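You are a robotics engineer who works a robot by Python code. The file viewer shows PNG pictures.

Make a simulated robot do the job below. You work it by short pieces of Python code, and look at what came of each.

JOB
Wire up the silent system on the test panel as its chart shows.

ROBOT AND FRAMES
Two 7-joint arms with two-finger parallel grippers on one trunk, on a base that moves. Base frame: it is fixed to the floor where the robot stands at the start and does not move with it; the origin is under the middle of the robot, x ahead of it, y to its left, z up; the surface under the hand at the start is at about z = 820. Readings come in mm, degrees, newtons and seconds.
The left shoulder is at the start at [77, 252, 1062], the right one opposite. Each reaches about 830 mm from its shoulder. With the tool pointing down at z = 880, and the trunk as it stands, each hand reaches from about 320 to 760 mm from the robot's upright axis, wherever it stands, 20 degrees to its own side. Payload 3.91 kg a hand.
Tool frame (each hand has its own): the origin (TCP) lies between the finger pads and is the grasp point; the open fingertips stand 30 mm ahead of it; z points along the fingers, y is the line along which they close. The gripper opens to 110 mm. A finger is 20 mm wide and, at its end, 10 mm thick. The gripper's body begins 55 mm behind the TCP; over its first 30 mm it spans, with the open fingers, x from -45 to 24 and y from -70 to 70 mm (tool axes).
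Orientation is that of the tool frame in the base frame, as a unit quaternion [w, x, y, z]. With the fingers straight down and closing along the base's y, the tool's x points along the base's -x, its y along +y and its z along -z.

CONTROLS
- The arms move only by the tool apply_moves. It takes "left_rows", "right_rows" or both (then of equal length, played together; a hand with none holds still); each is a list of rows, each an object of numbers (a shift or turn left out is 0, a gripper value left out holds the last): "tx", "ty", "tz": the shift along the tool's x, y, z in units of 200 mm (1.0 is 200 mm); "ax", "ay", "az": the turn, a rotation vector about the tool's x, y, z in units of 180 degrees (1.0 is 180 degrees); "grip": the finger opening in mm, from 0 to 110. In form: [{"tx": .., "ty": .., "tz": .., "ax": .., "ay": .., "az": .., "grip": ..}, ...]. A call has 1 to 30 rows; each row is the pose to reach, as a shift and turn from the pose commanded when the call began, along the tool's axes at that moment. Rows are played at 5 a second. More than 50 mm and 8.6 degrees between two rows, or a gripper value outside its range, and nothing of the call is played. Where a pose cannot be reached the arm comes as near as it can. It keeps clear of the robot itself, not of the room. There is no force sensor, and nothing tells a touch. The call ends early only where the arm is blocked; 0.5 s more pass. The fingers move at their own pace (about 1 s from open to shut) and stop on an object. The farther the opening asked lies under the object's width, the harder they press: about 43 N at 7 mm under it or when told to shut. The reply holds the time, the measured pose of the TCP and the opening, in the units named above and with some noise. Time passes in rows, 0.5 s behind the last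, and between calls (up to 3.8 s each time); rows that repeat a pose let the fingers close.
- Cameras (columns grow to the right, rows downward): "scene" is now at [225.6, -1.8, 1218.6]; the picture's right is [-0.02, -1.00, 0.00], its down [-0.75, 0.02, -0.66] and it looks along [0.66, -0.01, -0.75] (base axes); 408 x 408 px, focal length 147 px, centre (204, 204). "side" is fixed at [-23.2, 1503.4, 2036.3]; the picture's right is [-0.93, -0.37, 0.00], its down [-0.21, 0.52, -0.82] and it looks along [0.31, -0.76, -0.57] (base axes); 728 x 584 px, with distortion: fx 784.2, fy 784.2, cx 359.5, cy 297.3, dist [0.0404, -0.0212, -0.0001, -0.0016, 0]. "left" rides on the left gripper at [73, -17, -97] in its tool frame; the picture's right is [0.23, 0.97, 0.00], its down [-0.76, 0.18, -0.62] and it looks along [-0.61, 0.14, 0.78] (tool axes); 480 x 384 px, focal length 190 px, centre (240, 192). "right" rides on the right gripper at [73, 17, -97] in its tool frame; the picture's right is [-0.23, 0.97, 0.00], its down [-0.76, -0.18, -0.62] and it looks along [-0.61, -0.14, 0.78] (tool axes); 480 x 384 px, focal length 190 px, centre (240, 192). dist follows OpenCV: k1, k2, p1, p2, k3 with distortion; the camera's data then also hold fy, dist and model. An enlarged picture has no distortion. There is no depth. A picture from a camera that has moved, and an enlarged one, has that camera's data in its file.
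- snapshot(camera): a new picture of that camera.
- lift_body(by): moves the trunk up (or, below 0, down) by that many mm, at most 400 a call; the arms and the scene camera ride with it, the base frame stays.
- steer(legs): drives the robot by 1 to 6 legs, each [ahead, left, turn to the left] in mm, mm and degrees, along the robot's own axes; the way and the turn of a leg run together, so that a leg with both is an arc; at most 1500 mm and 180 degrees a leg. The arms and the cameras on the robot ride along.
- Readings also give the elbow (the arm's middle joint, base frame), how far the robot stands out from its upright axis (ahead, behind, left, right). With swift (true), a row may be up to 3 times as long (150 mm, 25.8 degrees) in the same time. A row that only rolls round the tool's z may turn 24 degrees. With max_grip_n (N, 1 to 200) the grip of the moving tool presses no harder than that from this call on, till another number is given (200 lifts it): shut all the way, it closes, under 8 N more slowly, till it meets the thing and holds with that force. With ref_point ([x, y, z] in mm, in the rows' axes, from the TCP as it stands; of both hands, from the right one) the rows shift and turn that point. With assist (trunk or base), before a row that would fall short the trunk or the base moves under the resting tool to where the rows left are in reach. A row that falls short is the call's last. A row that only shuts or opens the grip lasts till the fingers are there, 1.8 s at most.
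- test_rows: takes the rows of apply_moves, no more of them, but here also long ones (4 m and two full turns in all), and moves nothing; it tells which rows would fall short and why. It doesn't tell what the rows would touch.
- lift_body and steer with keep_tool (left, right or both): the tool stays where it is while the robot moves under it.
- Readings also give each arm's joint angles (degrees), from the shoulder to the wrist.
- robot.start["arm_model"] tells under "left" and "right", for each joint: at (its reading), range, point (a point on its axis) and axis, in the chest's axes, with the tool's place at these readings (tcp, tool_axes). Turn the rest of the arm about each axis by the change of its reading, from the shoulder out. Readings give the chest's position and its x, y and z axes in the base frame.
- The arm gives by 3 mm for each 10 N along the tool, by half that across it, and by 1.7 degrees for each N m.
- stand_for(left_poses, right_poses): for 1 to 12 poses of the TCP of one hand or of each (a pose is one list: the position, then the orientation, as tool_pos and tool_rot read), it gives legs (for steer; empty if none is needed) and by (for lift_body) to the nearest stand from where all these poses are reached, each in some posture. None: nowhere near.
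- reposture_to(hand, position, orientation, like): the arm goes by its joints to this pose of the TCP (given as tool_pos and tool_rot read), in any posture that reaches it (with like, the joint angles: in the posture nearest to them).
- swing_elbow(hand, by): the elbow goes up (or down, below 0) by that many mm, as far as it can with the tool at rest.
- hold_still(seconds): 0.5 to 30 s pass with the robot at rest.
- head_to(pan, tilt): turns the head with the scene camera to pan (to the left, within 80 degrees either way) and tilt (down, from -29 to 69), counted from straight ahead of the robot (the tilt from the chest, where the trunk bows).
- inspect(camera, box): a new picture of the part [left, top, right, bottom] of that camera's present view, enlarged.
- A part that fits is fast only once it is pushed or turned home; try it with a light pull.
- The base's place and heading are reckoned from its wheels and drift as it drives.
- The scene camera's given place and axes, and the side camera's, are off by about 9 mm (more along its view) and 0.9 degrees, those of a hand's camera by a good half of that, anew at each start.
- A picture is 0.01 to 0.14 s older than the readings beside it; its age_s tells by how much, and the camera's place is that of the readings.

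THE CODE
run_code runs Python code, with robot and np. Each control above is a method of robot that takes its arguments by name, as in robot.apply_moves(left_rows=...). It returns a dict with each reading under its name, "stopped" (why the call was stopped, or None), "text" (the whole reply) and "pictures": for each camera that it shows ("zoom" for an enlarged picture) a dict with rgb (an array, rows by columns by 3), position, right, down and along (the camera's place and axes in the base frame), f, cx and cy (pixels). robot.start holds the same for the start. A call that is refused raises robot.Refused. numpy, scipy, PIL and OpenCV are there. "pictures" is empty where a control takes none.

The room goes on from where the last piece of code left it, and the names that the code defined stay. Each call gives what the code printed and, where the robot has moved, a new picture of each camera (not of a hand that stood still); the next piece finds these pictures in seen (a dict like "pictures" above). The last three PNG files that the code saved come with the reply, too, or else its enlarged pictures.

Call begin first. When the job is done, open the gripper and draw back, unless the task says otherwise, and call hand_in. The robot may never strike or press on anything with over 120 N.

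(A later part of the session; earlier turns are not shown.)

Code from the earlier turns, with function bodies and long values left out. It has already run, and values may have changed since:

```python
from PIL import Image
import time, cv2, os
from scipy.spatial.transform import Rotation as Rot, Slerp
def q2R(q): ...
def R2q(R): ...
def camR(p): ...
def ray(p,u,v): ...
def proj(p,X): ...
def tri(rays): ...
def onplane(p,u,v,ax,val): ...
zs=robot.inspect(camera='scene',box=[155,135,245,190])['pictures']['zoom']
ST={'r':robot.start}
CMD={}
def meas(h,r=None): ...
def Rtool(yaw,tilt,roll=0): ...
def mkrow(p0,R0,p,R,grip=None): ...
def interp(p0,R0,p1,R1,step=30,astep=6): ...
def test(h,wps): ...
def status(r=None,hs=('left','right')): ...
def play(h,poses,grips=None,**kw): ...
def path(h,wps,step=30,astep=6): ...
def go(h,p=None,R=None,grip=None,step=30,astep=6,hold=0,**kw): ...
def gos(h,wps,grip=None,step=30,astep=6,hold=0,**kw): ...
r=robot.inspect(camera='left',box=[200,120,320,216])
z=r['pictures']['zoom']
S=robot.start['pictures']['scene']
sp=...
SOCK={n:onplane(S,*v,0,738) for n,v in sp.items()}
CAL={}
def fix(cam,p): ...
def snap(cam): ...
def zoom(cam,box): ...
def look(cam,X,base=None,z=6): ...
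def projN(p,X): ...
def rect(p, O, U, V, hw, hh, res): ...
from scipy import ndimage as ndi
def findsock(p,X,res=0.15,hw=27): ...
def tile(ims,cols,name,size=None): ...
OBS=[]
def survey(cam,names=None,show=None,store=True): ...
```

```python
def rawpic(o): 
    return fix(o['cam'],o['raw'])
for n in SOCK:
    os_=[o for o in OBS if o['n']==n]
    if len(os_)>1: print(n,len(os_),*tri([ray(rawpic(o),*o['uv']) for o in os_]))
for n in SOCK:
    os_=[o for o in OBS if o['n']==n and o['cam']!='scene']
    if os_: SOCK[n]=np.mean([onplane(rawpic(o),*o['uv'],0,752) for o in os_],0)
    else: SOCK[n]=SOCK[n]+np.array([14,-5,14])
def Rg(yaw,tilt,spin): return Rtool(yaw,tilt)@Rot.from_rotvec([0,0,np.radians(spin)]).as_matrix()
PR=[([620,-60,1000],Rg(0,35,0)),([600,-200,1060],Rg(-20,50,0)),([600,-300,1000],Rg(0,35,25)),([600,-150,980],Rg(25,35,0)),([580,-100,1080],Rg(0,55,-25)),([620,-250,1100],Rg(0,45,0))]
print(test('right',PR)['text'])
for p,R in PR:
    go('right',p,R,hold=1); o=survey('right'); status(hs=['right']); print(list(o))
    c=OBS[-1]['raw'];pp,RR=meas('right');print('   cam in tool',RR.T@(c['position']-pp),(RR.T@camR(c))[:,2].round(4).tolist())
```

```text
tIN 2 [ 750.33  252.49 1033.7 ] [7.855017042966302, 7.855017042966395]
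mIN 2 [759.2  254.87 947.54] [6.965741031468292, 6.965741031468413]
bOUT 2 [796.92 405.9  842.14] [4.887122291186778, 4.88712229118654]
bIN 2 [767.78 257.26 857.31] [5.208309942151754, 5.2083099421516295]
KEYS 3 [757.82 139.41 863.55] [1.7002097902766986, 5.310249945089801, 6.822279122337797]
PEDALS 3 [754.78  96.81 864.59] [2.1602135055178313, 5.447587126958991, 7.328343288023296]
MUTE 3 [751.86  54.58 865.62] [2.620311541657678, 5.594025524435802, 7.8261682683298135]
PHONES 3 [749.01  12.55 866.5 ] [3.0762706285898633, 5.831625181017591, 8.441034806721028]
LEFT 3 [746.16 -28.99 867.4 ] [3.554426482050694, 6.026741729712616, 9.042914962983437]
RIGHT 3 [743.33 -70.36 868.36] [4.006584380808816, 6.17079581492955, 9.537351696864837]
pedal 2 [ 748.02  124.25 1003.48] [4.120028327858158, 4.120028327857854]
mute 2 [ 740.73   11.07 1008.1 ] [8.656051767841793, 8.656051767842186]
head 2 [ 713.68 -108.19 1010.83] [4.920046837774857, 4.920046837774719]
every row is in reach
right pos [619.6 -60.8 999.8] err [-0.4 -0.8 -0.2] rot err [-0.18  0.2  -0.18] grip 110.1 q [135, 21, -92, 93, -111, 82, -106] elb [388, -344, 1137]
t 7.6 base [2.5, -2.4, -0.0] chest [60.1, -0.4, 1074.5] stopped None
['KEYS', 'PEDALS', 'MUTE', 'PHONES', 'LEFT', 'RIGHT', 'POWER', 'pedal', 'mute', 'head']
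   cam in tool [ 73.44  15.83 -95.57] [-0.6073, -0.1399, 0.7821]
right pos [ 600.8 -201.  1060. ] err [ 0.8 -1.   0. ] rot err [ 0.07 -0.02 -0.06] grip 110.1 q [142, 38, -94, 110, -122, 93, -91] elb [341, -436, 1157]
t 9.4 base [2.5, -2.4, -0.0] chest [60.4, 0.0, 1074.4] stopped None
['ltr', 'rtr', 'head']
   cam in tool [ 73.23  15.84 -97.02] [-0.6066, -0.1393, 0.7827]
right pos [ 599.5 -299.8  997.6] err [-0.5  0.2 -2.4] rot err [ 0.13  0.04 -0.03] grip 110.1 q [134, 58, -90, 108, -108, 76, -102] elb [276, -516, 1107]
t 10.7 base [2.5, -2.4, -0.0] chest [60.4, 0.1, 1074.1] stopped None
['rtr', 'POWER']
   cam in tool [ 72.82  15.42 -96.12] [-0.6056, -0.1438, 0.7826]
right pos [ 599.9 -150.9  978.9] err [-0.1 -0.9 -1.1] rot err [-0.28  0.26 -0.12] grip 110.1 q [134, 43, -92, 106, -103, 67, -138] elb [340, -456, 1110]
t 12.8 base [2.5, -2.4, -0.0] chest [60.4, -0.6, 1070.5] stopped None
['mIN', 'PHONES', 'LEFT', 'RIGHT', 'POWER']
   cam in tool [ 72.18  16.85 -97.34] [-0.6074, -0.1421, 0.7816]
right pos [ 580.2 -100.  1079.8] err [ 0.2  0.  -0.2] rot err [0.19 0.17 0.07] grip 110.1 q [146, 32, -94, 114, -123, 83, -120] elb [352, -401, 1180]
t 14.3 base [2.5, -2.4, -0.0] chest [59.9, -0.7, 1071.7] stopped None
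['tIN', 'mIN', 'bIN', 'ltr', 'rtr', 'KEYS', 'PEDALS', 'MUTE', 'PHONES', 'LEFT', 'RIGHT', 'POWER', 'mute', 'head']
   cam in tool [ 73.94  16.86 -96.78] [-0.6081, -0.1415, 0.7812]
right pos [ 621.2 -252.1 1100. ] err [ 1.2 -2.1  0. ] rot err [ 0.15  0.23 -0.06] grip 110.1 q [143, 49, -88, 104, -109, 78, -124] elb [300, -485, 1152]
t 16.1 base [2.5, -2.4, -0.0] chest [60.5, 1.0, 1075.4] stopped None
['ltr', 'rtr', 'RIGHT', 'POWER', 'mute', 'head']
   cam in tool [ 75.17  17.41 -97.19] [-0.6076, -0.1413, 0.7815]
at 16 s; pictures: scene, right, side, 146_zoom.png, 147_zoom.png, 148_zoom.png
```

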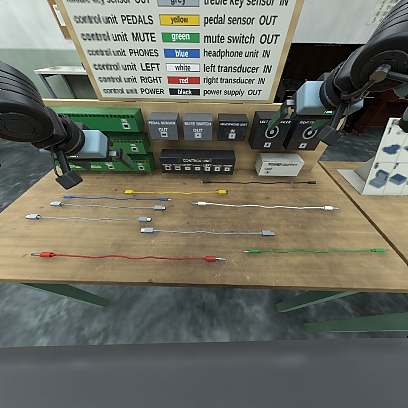

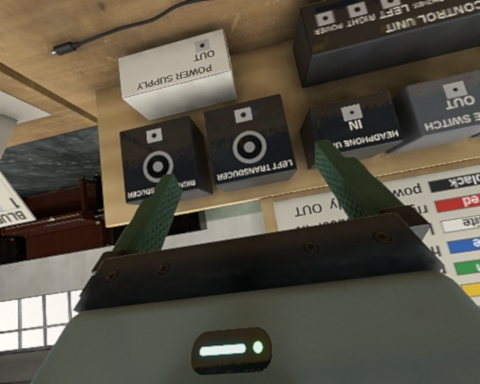

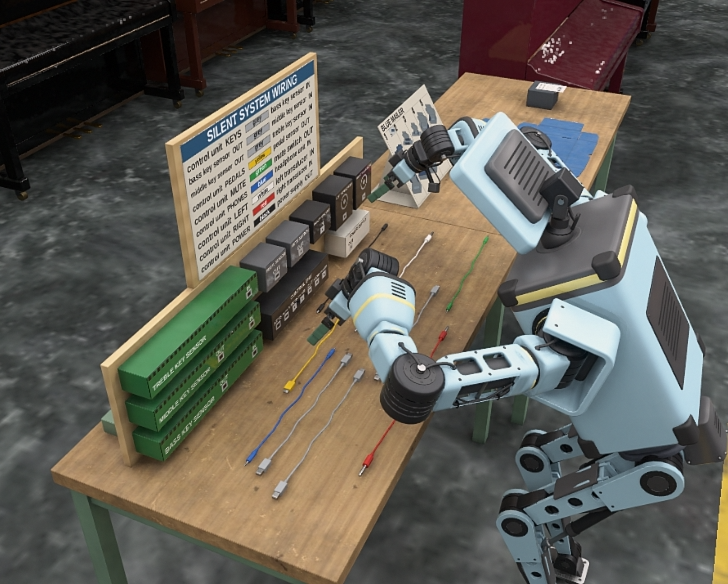

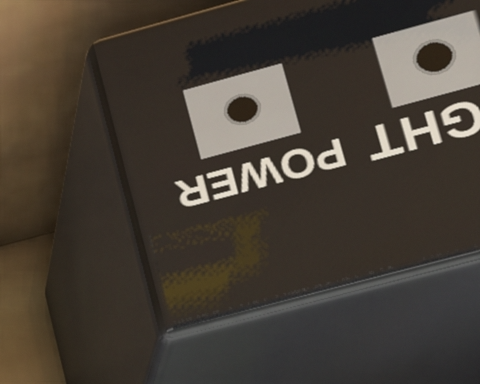

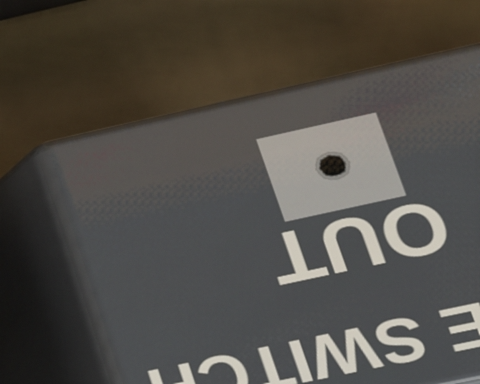

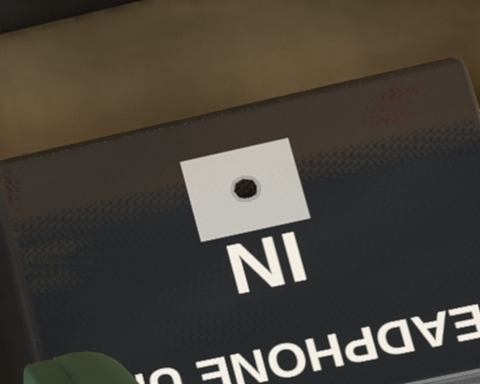

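```python
go('right',[540,-260,1060],Rtool(0,35))
PL=[([620,120,1000],Rg(0,35,0)),([600,250,1060],Rg(20,50,0)),([600,350,1000],Rg(0,35,-25)),([600,200,980],Rg(-25,35,0)),([580,150,1080],Rg(0,55,25)),([620,300,1120],Rg(0,45,0)),([640,280,980],Rg(0,25,0))]
print(test('left',PL)['text'])
for p,R in PL:
    go('left',p,R,hold=1); o=survey('left'); print(list(o))
    c=OBS[-1]['raw'];pp,RR=CMD['left'];print('   cam in cmd tool',RR.T@(c['position']-pp),(RR.T@camR(c))[:,2].round(4).tolist())
go('left',[500,380,1060],Rtool(0,35)); survey('scene')
from scipy.optimize import least_squares
def BA(obs,cams=('left','right','scene'),verbose=True):
    names=sorted({o['n'] for o in obs}); 
    x0=np.concatenate([np.zeros(6*len(cams))]+[SOCK[n] for n in names])
    Rs=[camR(o['raw']) for o in obs]
    def res(x,prior=True):
        out=[]
        D={c:(Rot.from_rotvec(x[6*i:6*i+3]).as_matrix(),x[6*i+3:6*i+6]) for i,c in enumerate(cams)}
        for o,R in zip(obs,Rs):
            dR,dt=D[o['cam']];k=6*len(cams)+3*names.index(o['n']);X=x[k:k+3];p=o['raw']
            c=(R@dR).T@(X-p['position']-R@dt)
            out+= [((o['uv'][0]-p['cx'])/p['f']*c[2]-c[0]),((o['uv'][1]-p['cy'])/p['f']*c[2]-c[1])]
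        if prior:
            for i in range(len(cams)): out+=list(x[6*i:6*i+3]/0.015*0.2)+list(x[6*i+3:6*i+6]/8*0.2)
            out+=list((x[6*len(cams):]-x0[6*len(cams):])*0.003)
        return np.array(out)
    s=least_squares(res,x0,loss='soft_l1',f_scale=0.5,x_scale='jac')
    e=res(s.x,False).reshape(-1,2)
    for i,c in enumerate(cams):
        CAL[c]=(Rot.from_rotvec(s.x[6*i:6*i+3]).as_matrix(),s.x[6*i+3:6*i+6].copy())
        m=np.array([o['cam']==c for o in obs])
        print(c,'rot',np.degrees(s.x[6*i:6*i+3]),'t',s.x[6*i+3:6*i+6],'rms',np.sqrt((e[m]**2).mean()).round(3),'max',np.abs(e[m]).max().round(2),m.sum())
    for j,n in enumerate(names):
        SOCK[n]=s.x[6*len(cams)+3*j:][:3].copy()
        if verbose: print(n,SOCK[n],sum(o['n']==n for o in obs))
    return e
e=BA(OBS)
tile([np.zeros((8,8,3),np.uint8)],1,'blank.png')
```

```text
every row is in reach
['mOUT', 'bOUT', 'bIN', 'KEYS', 'PEDALS', 'MUTE', 'PHONES', 'LEFT', 'RIGHT', 'POWER', 'pedal']
   cam in cmd tool [ 72.18 -16.3  -97.42] [-0.6073, 0.1451, 0.7811]
['tIN', 'mIN', 'mOUT', 'bOUT', 'bIN', 'pedal']
   cam in cmd tool [ 70.98 -17.32 -97.03] [-0.6064, 0.1435, 0.7821]
['mIN', 'mOUT', 'bOUT', 'bIN', 'KEYS']
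   cam in cmd tool [ 72.49 -18.39 -96.84] [-0.6061, 0.143, 0.7824]
['mOUT', 'bOUT', 'bIN', 'KEYS', 'PEDALS', 'MUTE', 'POWER']
   cam in cmd tool [ 72.4  -16.08 -97.82] [-0.6038, 0.143, 0.7842]
['tIN', 'mIN', 'mOUT', 'bIN', 'KEYS', 'PEDALS', 'MUTE', 'PHONES', 'LEFT', 'RIGHT', 'POWER', 'pedal', 'head']
   cam in cmd tool [ 73.55 -14.88 -97.73] [-0.6086, 0.144, 0.7803]
['tIN', 'mIN', 'mOUT', 'bOUT', 'bIN', 'pedal']
   cam in cmd tool [ 72.76 -15.5  -97.23] [-0.609, 0.1404, 0.7806]
['mIN', 'mOUT', 'bOUT', 'bIN', 'KEYS', 'PEDALS', 'MUTE', 'PHONES']
   cam in cmd tool [ 72.39 -14.9  -96.76] [-0.6072, 0.1423, 0.7817]
left rot [ 0.01 -0.26  0.32] t [-2.83 -3.67  2.91] rms 0.562 max 1.63 68
right rot [-0.48 -0.02  0.51] t [-1.02 -3.75 -8.28] rms 0.743 max 3.04 50
scene rot [ 0.34  0.56 -0.51] t [ -2.64  -2.72 -15.36] rms 0.158 max 0.39 27
KEYS [750.94 138.65 870.23] 11
LEFT [744.94 -28.9  870.27] 9
MUTE [748.69  54.94 869.67] 10
PEDALS [750.27  96.97 869.64] 10
PHONES [747.01  12.99 869.9 ] 10
POWER [ 742.4  -113.53  869.79] 10
RIGHT [744.   -71.28 869.98] 9
bIN [754.79 252.48 868.76] 11
bOUT [760.34 382.1  868.43] 9
head [ 741.29 -111.58 1010.25] 8
ltr [ 735.85 -246.98  980.41] 4
mIN [754.   252.51 952.85] 10
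mOUT [760.04 382.05 952.34] 9
mute [ 746.      8.34 1010.17] 5
pedal [ 749.79  128.14 1010.35] 8
rtr [ 731.53 -378.13  980.45] 5
tIN [ 752.74  252.53 1036.68] 7
at 30 s; pictures: scene, right, left, side, blank.png
```

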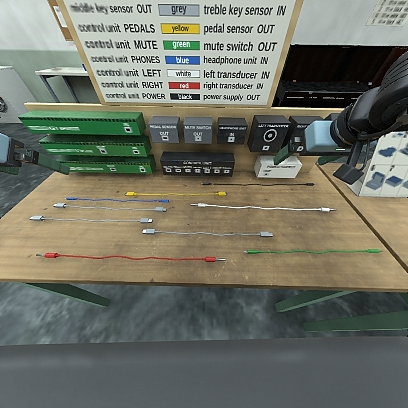

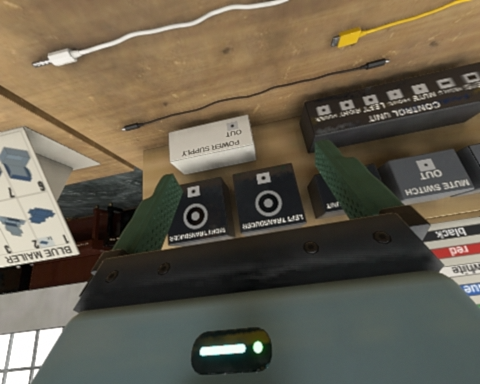

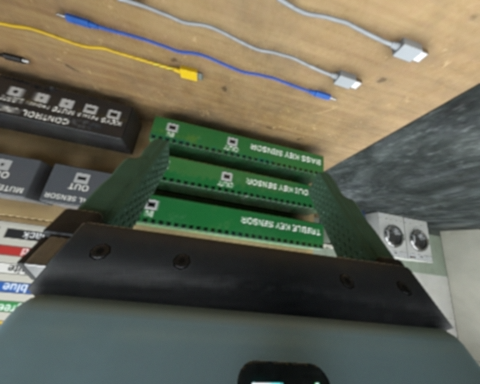

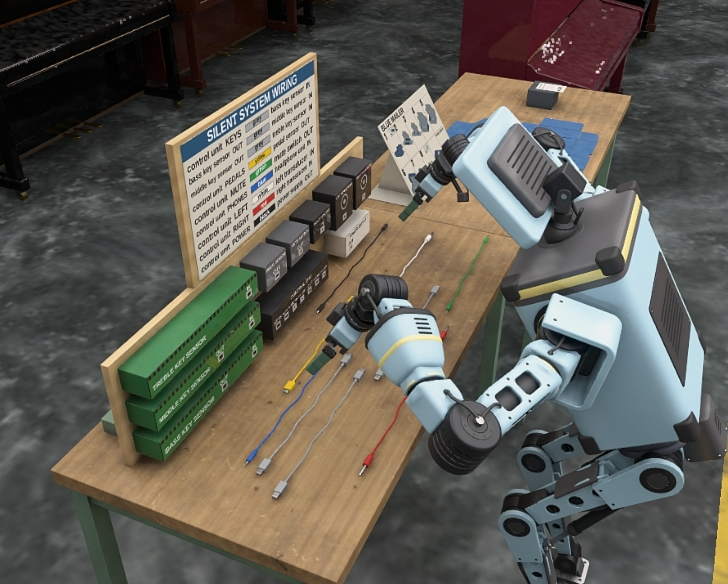

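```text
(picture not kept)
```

```python
def vkey(o): return (o['cam'],)+tuple(np.round(o['raw']['position'],1))
print(len({vkey(o) for o in OBS}))
def BA2(obs,cams=('left','right','scene'),st=0.6,sr=0.1,fitf=True,plane=False,verbose=True):
    names=sorted({o['n'] for o in obs}); views=sorted({vkey(o) for o in obs}); nc=len(cams)
    x0=np.concatenate([np.zeros(8*nc)]+[SOCK[n] for n in names]+[np.zeros(6*len(views))])
    Rs=np.array([camR(o['raw']) for o in obs]);Ps=np.array([o['raw']['position'] for o in obs])
    xy=np.array([[(o['uv'][0]-o['raw']['cx'])/o['raw']['f'],(o['uv'][1]-o['raw']['cy'])/o['raw']['f']] for o in obs])
    ci=np.array([cams.index(o['cam']) for o in obs]);ni=np.array([names.index(o['n']) for o in obs]);vi=np.array([views.index(vkey(o)) for o in obs])
    def parts(x): return x[:8*nc].reshape(nc,8),x[8*nc:8*nc+3*len(names)].reshape(-1,3),x[8*nc+3*len(names):].reshape(-1,6)
    def res(x,prior=True):
        C,X,V=parts(x)
        R=Rot.from_rotvec(V[vi,:3]).as_matrix()@Rs@Rot.from_rotvec(C[ci,:3]).as_matrix()
        P=Ps+np.einsum('nij,nj->ni',Rs,C[ci,3:6])+V[vi,3:]
        c=np.einsum('nji,nj->ni',R,X[ni]-P)
        sc=1+C[ci,6]+C[ci,7]*(xy**2).sum(1)
        e=xy*sc[:,None]*c[:,2:]-c[:,:2]
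        if not prior: return e
        w=np.where(ci==cams.index('scene'),0.2,0.08)[:,None] if 'scene' in cams else 0.08
        out=[(e/w).ravel(),(C[:,:3]/0.012).ravel(),(C[:,3:6]/7).ravel(),C[:,6]/(0.02 if fitf else 1e-5),C[:,7]/(0.02 if fitf else 1e-5),(V[:,:3]/np.radians(sr)).ravel(),(V[:,3:]/st).ravel()]
        if plane:
            A=np.c_[np.ones(len(X)),X[:,1]];k=np.linalg.lstsq(A,X[:,0],rcond=None)[0];out.append((X[:,0]-A@k)/0.1)
        return np.concatenate(out)
    s=least_squares(res,x0,loss='soft_l1',f_scale=2,x_scale='jac')
    C,X,V=parts(s.x);e=res(s.x,False)
    cov=np.linalg.inv(s.jac.T@s.jac);sd=np.sqrt(np.diag(cov))
    for i,c in enumerate(cams):
        m=ci==i;print(c,'rot',np.degrees(C[i,:3]),'t',C[i,3:6],'+-',sd[8*i+3:8*i+6],'f,k',C[i,6:].round(4).tolist(),'rms',np.sqrt((e[m]**2).mean()).round(3),'max',np.abs(e[m]).max().round(2))
    if verbose:
        for v,k in zip(V,views): print(k[0],np.degrees(v[:3]),v[3:])
        for n,x in zip(names,X): print(n,x)
    return C,dict(zip(names,X)),V,views
C,X,V,views=BA2(OBS)
C,X,V,views=BA2(OBS,fitf=False,verbose=False)
```

```text
17
left rot [-0.07 -0.35  0.34] t [-2.98 -4.33  2.03] +- [0.76 0.99 1.14] f,k [-0.0016, 0.0002] rms 0.041 max 0.4
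right rot [0.31 0.06 0.6 ] t [-1.64 -0.93 -6.6 ] +- [0.84 1.02 1.36] f,k [-0.0003, -0.0003] rms 0.032 max 0.24
scene rot [-0.04  0.45 -0.44] t [ -1.12  -6.58 -13.65] +- [1.15 1.29 1.94] f,k [0.0026, 0.0005] rms 0.053 max 0.15
left [ 0.04  0.   -0.08] [ 0.12  0.21 -0.27]
left [ 0.03 -0.05 -0.05] [-0.06 -0.98 -0.19]
left [0.   0.01 0.  ] [0.65 0.02 0.4 ]
left [ 0.03 -0.02  0.05] [-0.15  0.13 -1.03]
left [-0.1   0.02  0.12] [ 0.01  1.06 -0.43]
left [-0.07  0.04  0.03] [-0.34  0.04  0.36]
left [0.01 0.01 0.  ] [-0.3  -0.26 -0.23]
left [ 0.02 -0.01 -0.1 ] [-0.12 -0.54  0.68]
right [ 0.07 -0.19 -0.01] [-0.05  0.05  0.5 ]
right [ 0.08 -0.07 -0.02] [ 0.62 -0.66  0.27]
right [-0.04  0.06  0.03] [-0.04  0.05 -0.68]
right [-0.12  0.03 -0.05] [-0.16 -0.15 -0.19]
right [ 0.07 -0.01  0.07] [-0.44  0.45  0.32]
right [0.03 0.05 0.01] [ 0.15 -0.01 -0.21]
right [-0.05  0.09 -0.01] [0.25 0.6  0.43]
scene [-0.02 -0.    0.  ] [-0.15  0.12  0.18]
scene [0. 0. 0.] [ 0.13 -0.12 -0.1 ]
KEYS [750.35 138.11 870.38]
LEFT [743.63 -29.34 870.33]
MUTE [746.94  54.34 870.4 ]
PEDALS [748.63  96.23 870.41]
PHONES [745.3   12.42 870.35]
POWER [ 740.26 -113.21  870.33]
RIGHT [741.96 -71.26 870.33]
bIN [755.   251.85 868.43]
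bOUT [760.3  381.51 868.38]
head [ 740.22 -112.16 1010.07]
ltr [ 734.83 -246.78  980.05]
mIN [754.96 251.79 952.26]
mOUT [760.21 381.43 952.25]
mute [ 745.05    7.42 1009.99]
pedal [ 749.76  127.09 1010.05]
rtr [ 729.98 -376.65  979.91]
tIN [ 754.87  251.74 1036.02]
left rot [-0.05 -0.38  0.35] t [-2.87 -4.26  2.68] +- [0.74 0.99 0.8 ] f,k [-0.0, 0.0] rms 0.043 max 0.42
right rot [0.32 0.03 0.61] t [-1.59 -0.96 -6.37] +- [0.81 1.02 0.83] f,k [0.0, -0.0] rms 0.032 max 0.24
scene rot [-0.02  0.43 -0.43] t [ -0.94  -6.38 -15.01] +- [1.05 1.21 1.35] f,k [0.0, -0.0] rms 0.055 max 0.14
at 30 s; pictures: none, as the robot has not moved
```

```python
C,X,V,views=BA2(OBS,fitf=False,verbose=False,plane=True,sr=0.08)
for i,c in enumerate(('left','right','scene')): CAL[c]=(Rot.from_rotvec(C[i,:3]).as_matrix(),C[i,3:6].copy())
SOCK.update({k:v.copy() for k,v in X.items()})
A=np.array([[1,X[n][1]] for n in X]);kk=np.linalg.lstsq(A,np.array([X[n][0] for n in X]),rcond=None)[0]
PYAW=-np.degrees(np.arctan(kk[1]));print(kk,PYAW)
PN=np.array([np.cos(np.radians(PYAW)),np.sin(np.radians(PYAW)),0]);PL_=np.cross([0,0,1],PN);EZ=np.array([0,0,1.])
P0=np.array([kk[0],0,0])
def onpanel(p,u,v,off=0):
    o,d=ray(p,u,v); return o+d*((P0-o)@PN+off)/(d@PN)
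def mosaic(cam,box,z=3):
    b=snap(cam);H,W=b['rgb'].shape[:2];w,h=W//z,H//z;out=[]
    for t in range(box[1],box[3],h-2):
        for l in range(box[0],box[2],w-2):
            l_=min(l,W-w);t_=min(t,H-h);out.append(zoom(cam,[l_,t_,l_+w,t_+h]))
    return out
def rectM(ps,O,U,V,hw,hh,res):
    im=None
    for p in ps:
        i=rect(p,O,U,V,hw,hh,res); q=dict(p);q['rgb']=np.full(p['rgb'].shape,255,np.uint8);m=rect(q,O,U,V,hw,hh,res)[...,0]==255
        if im is None: im=np.zeros_like(i)
        im[m]=i[m]
    return im
def tablemap(name='map.png',z=825,cam='scene',box=(0,140,408,300),zz=3):
    ps=mosaic(cam,box,zz);res=1.0
    im=rectM(ps,[550,30,z],[0,-1,0],[-1,0,0],620,240,res).copy()
    for y in range(-500,700,100):
        u=int((650-y)/res);cv2.line(im,(u,0),(u,8),(255,255,0),1);cv2.putText(im,str(y),(u-15,22),0,0.45,(255,255,0),1)
        for x in range(400,800,100): cv2.drawMarker(im,(u,int((790-x)/res)),(0,255,255),cv2.MARKER_CROSS,6,1)
    for x in range(400,800,100): cv2.putText(im,str(x),(0,int((790-x)/res)+4),0,0.45,(255,255,0),1)
    Image.fromarray(im).save(name);return ps
ps0=tablemap()
b=snap('right'); z=look('right',[733,-290,852],b); 
im=rect(z,[733.3,-290,852],-PL_,-EZ,30,30,0.2);Image.fromarray(im).save('a.png')
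print(test('left',[([560,150,1030],Rtool(-90,55))])['text'])
```

```text
left rot [-0.06 -0.38  0.35] t [-2.88 -4.33  2.67] +- [0.73 0.96 0.77] f,k [-0.0, 0.0] rms 0.042 max 0.42
right rot [0.31 0.03 0.61] t [-1.6  -1.02 -6.37] +- [0.78 1.   0.79] f,k [0.0, -0.0] rms 0.034 max 0.25
scene rot [-0.02  0.43 -0.43] t [ -0.86  -6.34 -14.97] +- [1.01 1.07 1.32] f,k [0.0, -0.0] rms 0.055 max 0.14
[744.92   0.04] -2.320264507001618
every row is in reach
at 30 s; pictures: scene, side, map.png, a.png
```

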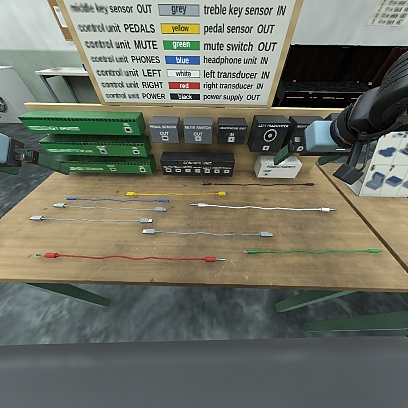

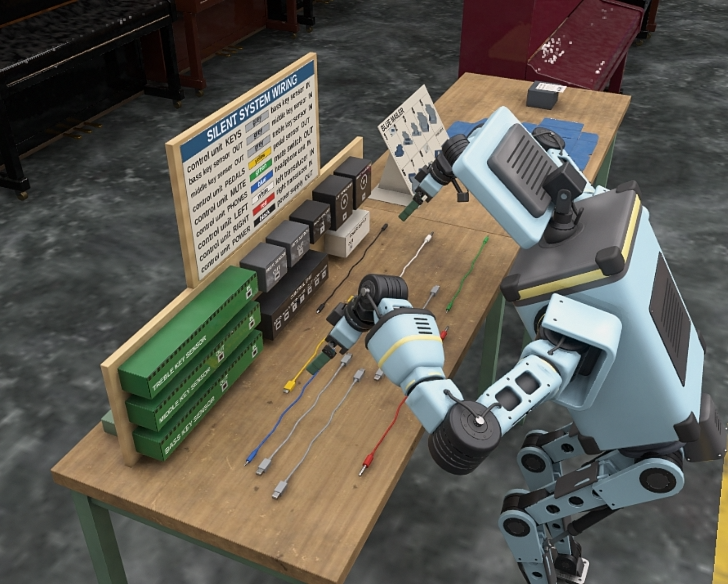

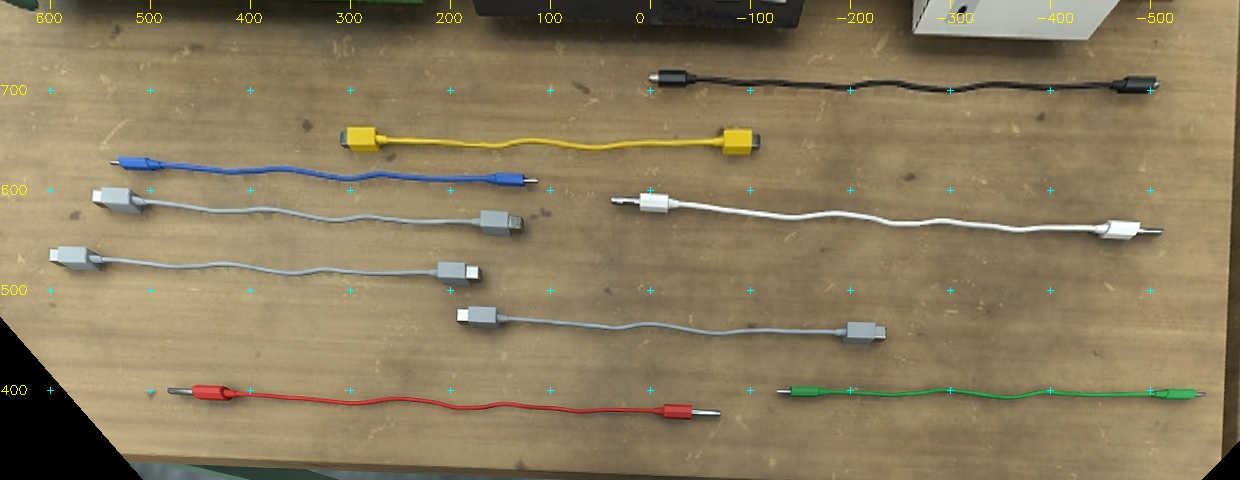

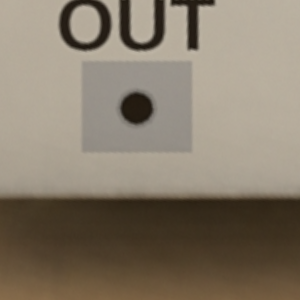

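```python
SOCK['psu']=np.array([kk[0]+kk[1]*-287.4,-287.4,860.4])
go('right',[570,-70,980],Rtool(0,35),grip=14)
go('left',[560,130,1000],Rtool(-90,58),hold=2)
status()
def gridim(im,hw,hh,res,step=10,lab=True):
    im=im.copy()
    for a in np.arange(-(hw//step)*step,hw+.1,step):
        for b_ in np.arange(-(hh//step)*step,hh+.1,step):
            cv2.drawMarker(im,(int((a+hw)/res),int((b_+hh)/res)),(255,0,0) if (a==0 and b_==0) else (0,255,255),cv2.MARKER_CROSS,7,1)
    return im
p,R=meas('right');b=snap('left')
O=p+R@[0,17,0]
z=look('left',O+R@[0,0,10],b,z=4)
Image.fromarray(gridim(rect(z,O+R@[0,0,10],R[:,0],R[:,2],35,35,0.12),35,35,0.12)).save('a.png')
z=look('left',p+R@[10,0,-60],b,z=1.6)
Image.fromarray(gridim(rect(z,p+R@[0,0,-80],R[:,0],R[:,2],130,130,0.4),130,130,0.4,20)).save('b.png')
z=look('right',p+R@[0,0,20],z=3);Image.fromarray(gridim(rect(z,p+R@[10,0,10],R[:,1],R[:,2],35,35,0.12),35,35,0.12)).save('c.png')
```

```text
left pos [559.3 130.8 998.4] err [-0.7  0.8 -1.6] rot err [-0.38 -0.12 -0.21] grip 109.9 q [112, 47, -71, 92, 128, -62, -54] elb [321, 477, 1039]
right pos [570.2 -71.2 979.2] err [ 0.2 -1.2 -0.8] rot err [-0.04 -0.17 -0.25] grip 13.4 q [134, 26, -94, 107, -114, 83, -97] elb [384, -368, 1138]
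t 36.0 base [2.5, -2.4, -0.0] chest [56.9, -0.5, 1083.9] stopped None
at 36 s; pictures: scene, right, left, side, a.png, b.png, c.png
```

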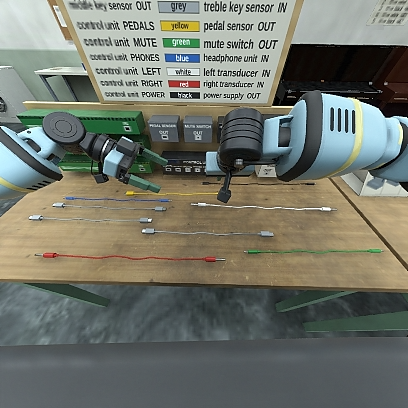

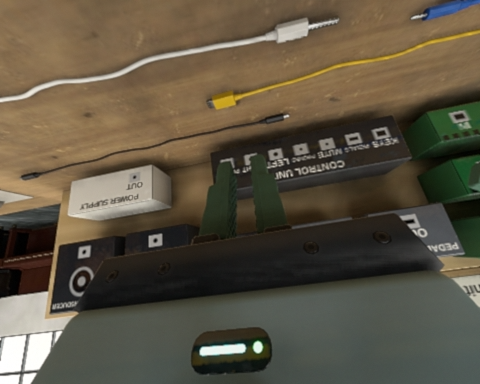

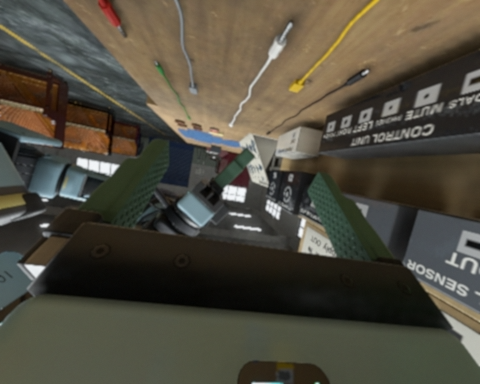

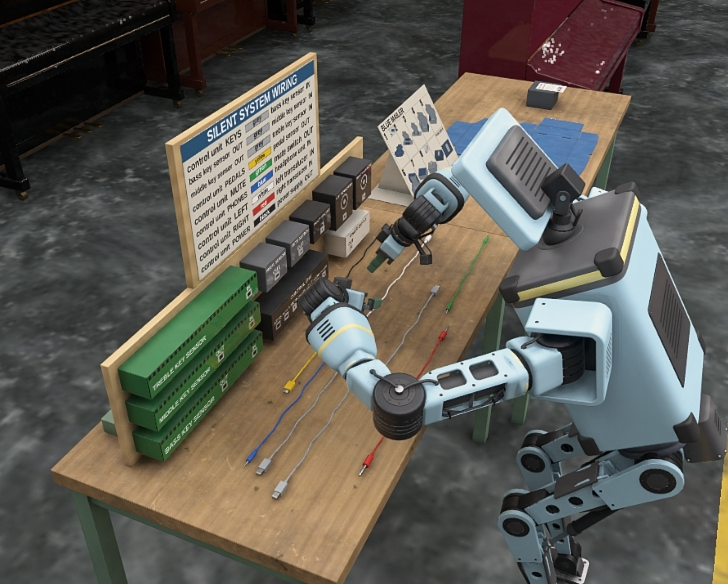

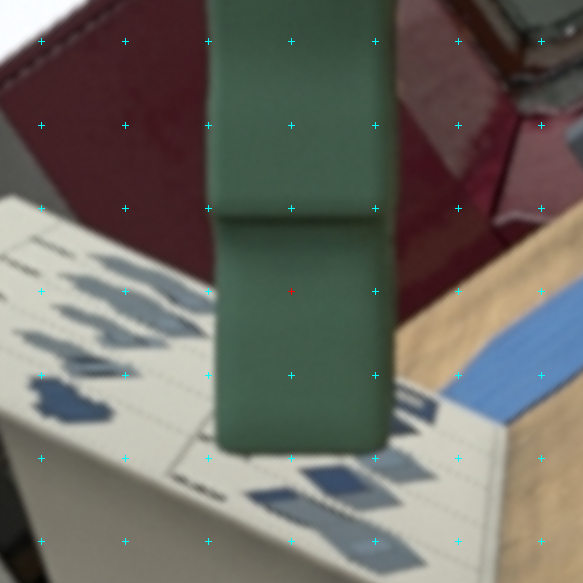

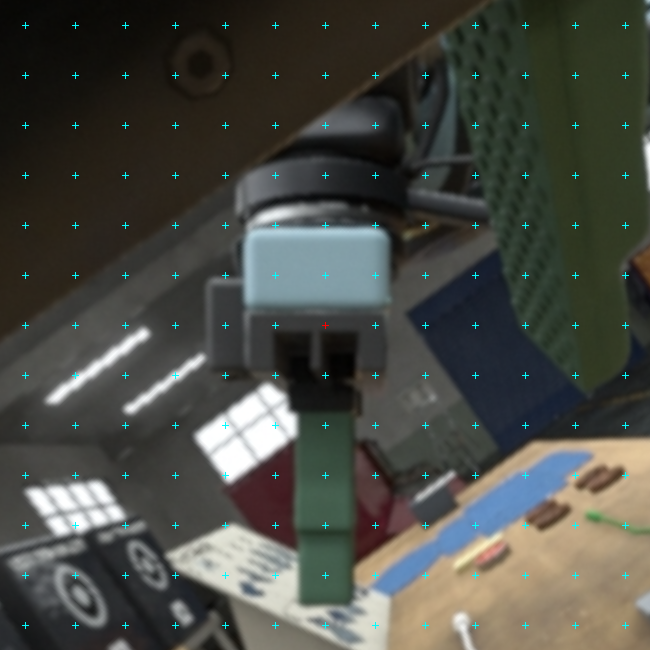

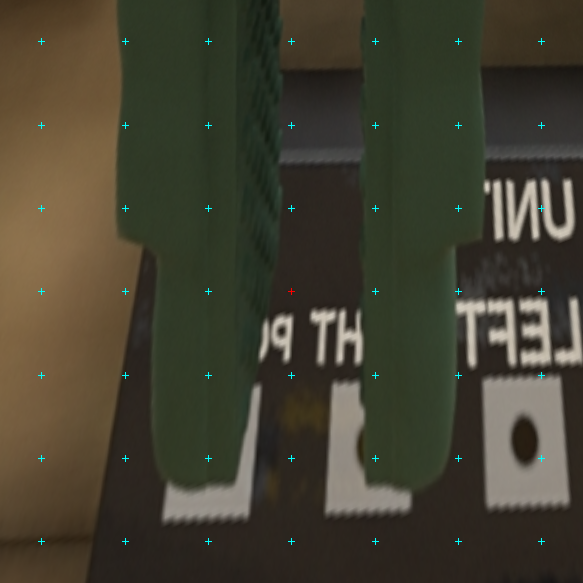

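```python
def findsock2(p,n):
    X=SOCK[n];res=0.15;hw=16
    im=rect(p,X,-PL_,-EZ,hw,hw,res)
    if n!='psu':
        Y,im2,bs=findsock(p,X,hw=16)
        return Y
    g=cv2.GaussianBlur(im.mean(2).astype(np.float32),(0,0),1);c=g[60:-60,60:-60]
    m=g<(c.min()+np.median(c))/2;lab,k=ndi.label(m)
    for i in range(1,k+1):
        ys,xs=np.nonzero(lab==i);A=len(xs)*res*res
        if 24<A<45 and np.ptp(xs)*res<8 and np.ptp(ys)*res<8:
            return X-PL_*((xs.mean()+.5)*res-hw)-EZ*((ys.mean()+.5)*res-hw)
def applyc(p,c):
    q=dict(p);dR,dt=c;R=dR@camR(p);q['position']=np.array(p['position'])+dt;q['right'],q['down'],q['along']=R[:,0],R[:,1],R[:,2];return q
class View:
    def __init__(s,cam,names=None,loc=True,maxn=7,quiet=False):
        s.cam=cam;s.c=(np.eye(3),np.zeros(3));s.b0=snap(cam);s.b=s.b0;s.used=[]
        if loc: s.localize(names,maxn,quiet)
    def localize(s,names=None,maxn=7,quiet=False):
        b=s.b0;H,W=b['rgb'].shape[:2];obs=[]
        c=[n for n in (names or SOCK) if n not in USED]
        c.sort(key=lambda n:np.linalg.norm(SOCK[n]-b['position']))
        for n in c:
            uv,zz=projN(b,SOCK[n]);d=SOCK[n]-b['position'];dist=np.linalg.norm(d)
            if zz<50 or not(10<uv[0]<W-10 and 10<uv[1]<(H-10 if s.cam=='scene' else 250)) or d@PN/dist<0.2: continue
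            z=look(s.cam,SOCK[n],b,z=float(np.clip(H/(b['f']*45/zz),2,6)))
            Y=findsock2(z,n)
            if Y is not None: obs.append((n,ray(z,*proj(z,Y))[1]))
            if len(obs)>=maxn: break
        s.used=[n for n,_ in obs]
        if not obs:
            if not quiet: print(s.cam,'no sockets seen')
            return
        def res(x,prior=True):
            R=Rot.from_rotvec(x[:3]*1e-3).as_matrix();o=b['position']+x[3:]
            e=np.concatenate([np.cross(SOCK[n]-o,R@d) for n,d in obs])
            return np.concatenate([e/0.1,x[:3]*1e-3/np.radians(0.1),x[3:]/0.8]) if prior else e
        r=least_squares(res,np.zeros(6),loss='soft_l1',f_scale=2)
        s.c=(Rot.from_rotvec(r.x[:3]*1e-3).as_matrix(),r.x[3:]);s.b=applyc(b,s.c)
        if not quiet: print(s.cam,'loc',s.used,'dR',np.degrees(r.x[:3]*1e-3),'dt',r.x[3:],'max res',np.abs(res(r.x,False)).max().round(2))
    def look(s,X,size=60):
        uv,zz=projN(s.b,np.array(X,float));H,W=s.b['rgb'].shape[:2]
        z=look(s.cam,X,s.b,z=float(np.clip(H/(s.b['f']*size/zz),1,6)))
        return None if z is None else applyc(z,s.c)
USED=set()
go('left',[560,110,960],Rtool(-45,35),hold=1)
go('right',[590,-110,950],Rtool(10,25),grip=110,hold=2)
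VL=View('left');VR=View('right')
def sweep(V1,V2,xy,zs_=np.arange(814,828,0.25),hw=18):
    a=V1.look([*xy,820],60);b=V2.look([*xy,820],60)
    if a is None or b is None: return None
    sc=[]
    for z in zs_:
        f=lambda p:(lambda g:cv2.GaussianBlur(g,(0,0),2)-cv2.GaussianBlur(g,(0,0),12))(rect(p,[*xy,z],[0,-1,0],[-1,0,0],hw,hw,0.25).mean(2).astype(np.float32))
        A,B=f(a),f(b);sc.append(float((A*B).sum()/np.sqrt((A*A).sum()*(B*B).sum())))
    i=int(np.argmax(sc));return zs_[i],round(sc[i],2)
for xy in [(620,-30),(680,-30),(620,-90),(690,40),(560,0),(680,-100),(610,60)]: print(xy,sweep(VL,VR,xy))
ims=[]
for X_ in [(588,5,826),(648,-88,826),(711,-20,826)]:
    for V in (VL,VR):
        z=V.look(X_,90); ims.append(gridim(rect(z,X_,[0,-1,0],[-1,0,0],40,20,0.16),40,20,0.16))
tile(ims,2,'a.png')
```

```text
left loc ['KEYS', 'PEDALS', 'bIN', 'MUTE', 'PHONES', 'LEFT', 'RIGHT'] dR [-0.1  -0.07 -0.06] dt [-0.14 -1.27  1.11] max res 0.61
right loc ['POWER', 'RIGHT', 'LEFT', 'PHONES', 'psu', 'KEYS', 'bIN'] dR [-0.05 -0.06 -0.03] dt [ 0.59 -0.23  0.36] max res 0.17
(620, -30) (np.float64(820.5), 0.84)
(680, -30) (np.float64(820.25), 0.95)
(620, -90) (np.float64(820.5), 0.92)
(690, 40) (np.float64(820.25), 0.37)
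(560, 0) (np.float64(820.5), 0.95)
(680, -100) (np.float64(827.75), 0.83)
(610, 60) (np.float64(820.75), 0.74)
at 39 s; pictures: scene, right, left, side, a.png
```

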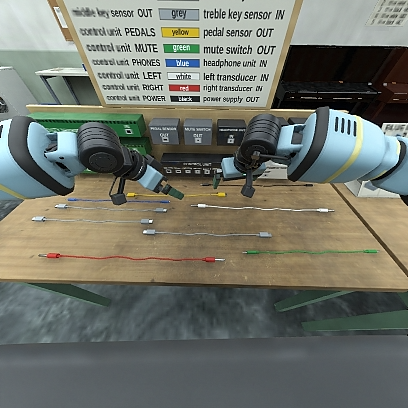

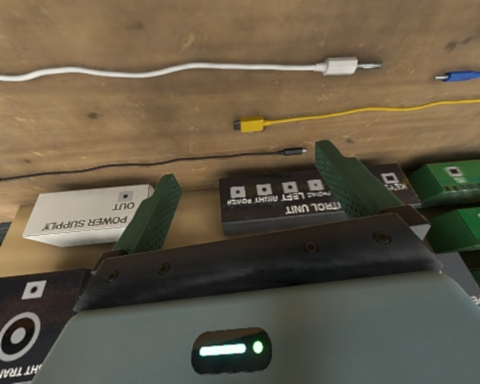

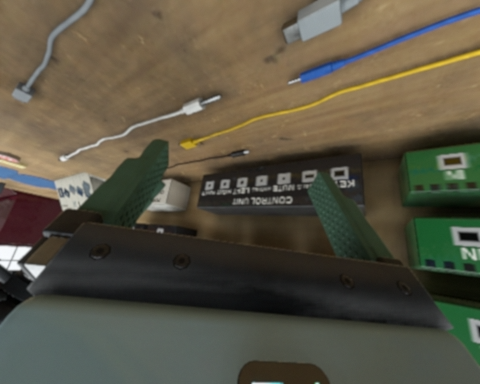

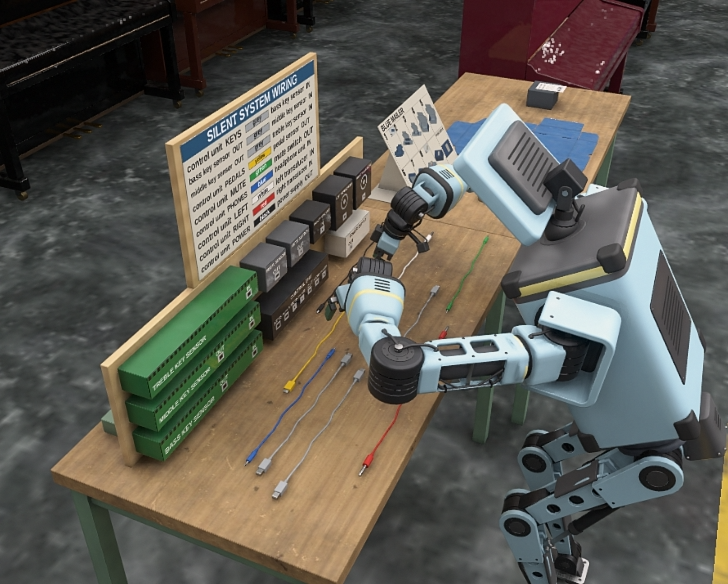

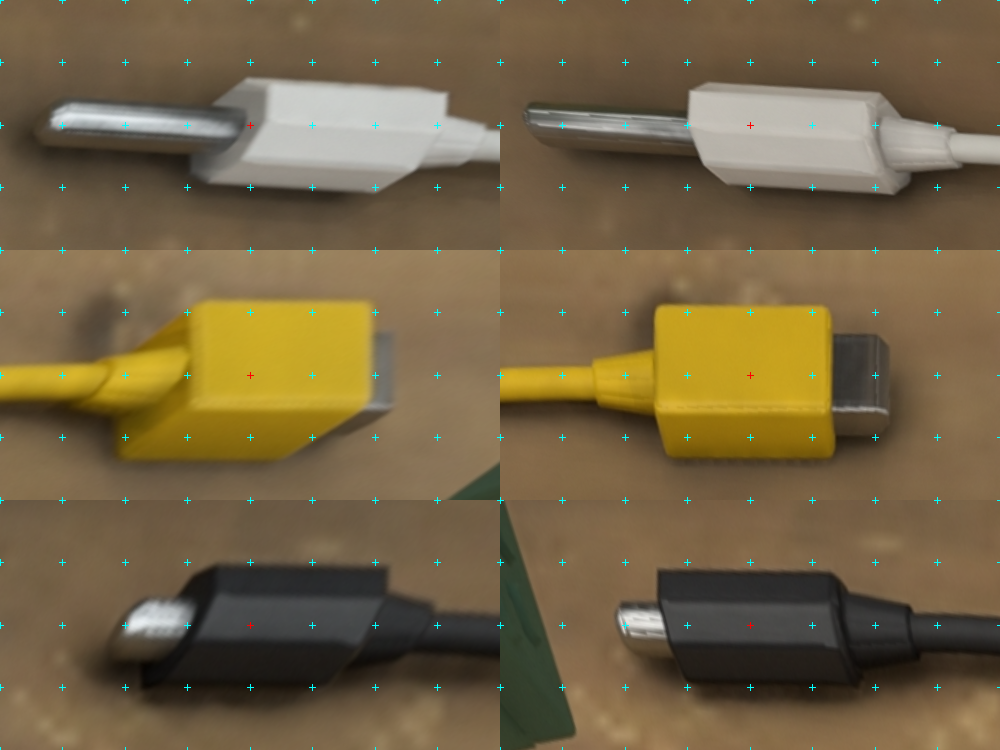

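```python
TZ=820.4
go('left',[500,230,960],Rtool(0,-10)); go('right',[500,-230,960],Rtool(0,-10))
def nominal(h):
    s=-1 if h=='left' else 1
    Rs_=[q2R(o['r'][h+'_tool_rot']).T@camR(o['raw']) for o in OBS if o['cam']==h]
    return np.array([73.,17.*s,-97.]),Rot.from_matrix(np.array(Rs_)).mean().as_matrix()
TC={}
for h in ('left','right'):
    t,R=nominal(h);TC[h]=(t+R@CAL[h][1],R@CAL[h][0]);print(h,TC[h][0],'\n',R)
def toolcam(h,p,TCh=None):
    t,R=TCh or TC[h];q=dict(p);q['position']=t;q['right'],q['down'],q['along']=R[:,0],R[:,1],R[:,2];return q
FO={'left':[],'right':[]}
for h in ('left','right'):
    for w in (100,55,14):
        r=go(h,grip=w,hold=4);wm=r[h+'_grip_width'];b=toolcam(h,snap(h))
        for s in (-1,1):
            z=look(h,np.array([0,s*(w/2+5),18.]),b,z=5);FO[h].append((s,w,wm,z))
        print(h,w,wm)
def fingeredges(s,w,off=np.zeros(3)):
    return np.array([[x,s*(w/2+y),z] for x in(-10,10) for y in (0,10) for z in (2,30)],float)+off
ims=[]
for h in FO:
    for s,w,wm,z in FO[h]:
        q=toolcam(h,z);uv,_=projN(q,fingeredges(s,w));im=z['rgb'].copy()
        for i in range(8):
            for j in range(i):
                if bin(i^j).count('1')==1: cv2.line(im,tuple((uv[i]-.5).round().astype(int).tolist()),tuple((uv[j]-.5).round().astype(int).tolist()),(255,0,0),1,cv2.LINE_AA)
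        ims.append(im)
tile(ims[:6],3,'a.png',(400,320));tile(ims[6:],3,'b.png',(400,320))
```

```text
left [ 74.01 -20.19 -92.21] 
 [[ 0.23 -0.76 -0.61]
 [ 0.97  0.18  0.14]
 [-0.   -0.62  0.78]]
right [  78.01   16.53 -101.35] 
 [[-0.23 -0.76 -0.61]
 [ 0.97 -0.18 -0.14]
 [ 0.   -0.62  0.78]]
left 100 100.1
left 55 55.2
left 14 14.0
right 100 99.9
right 55 55.3
right 14 13.7
at 53 s; pictures: scene, right, left, side, a.png, b.png
```

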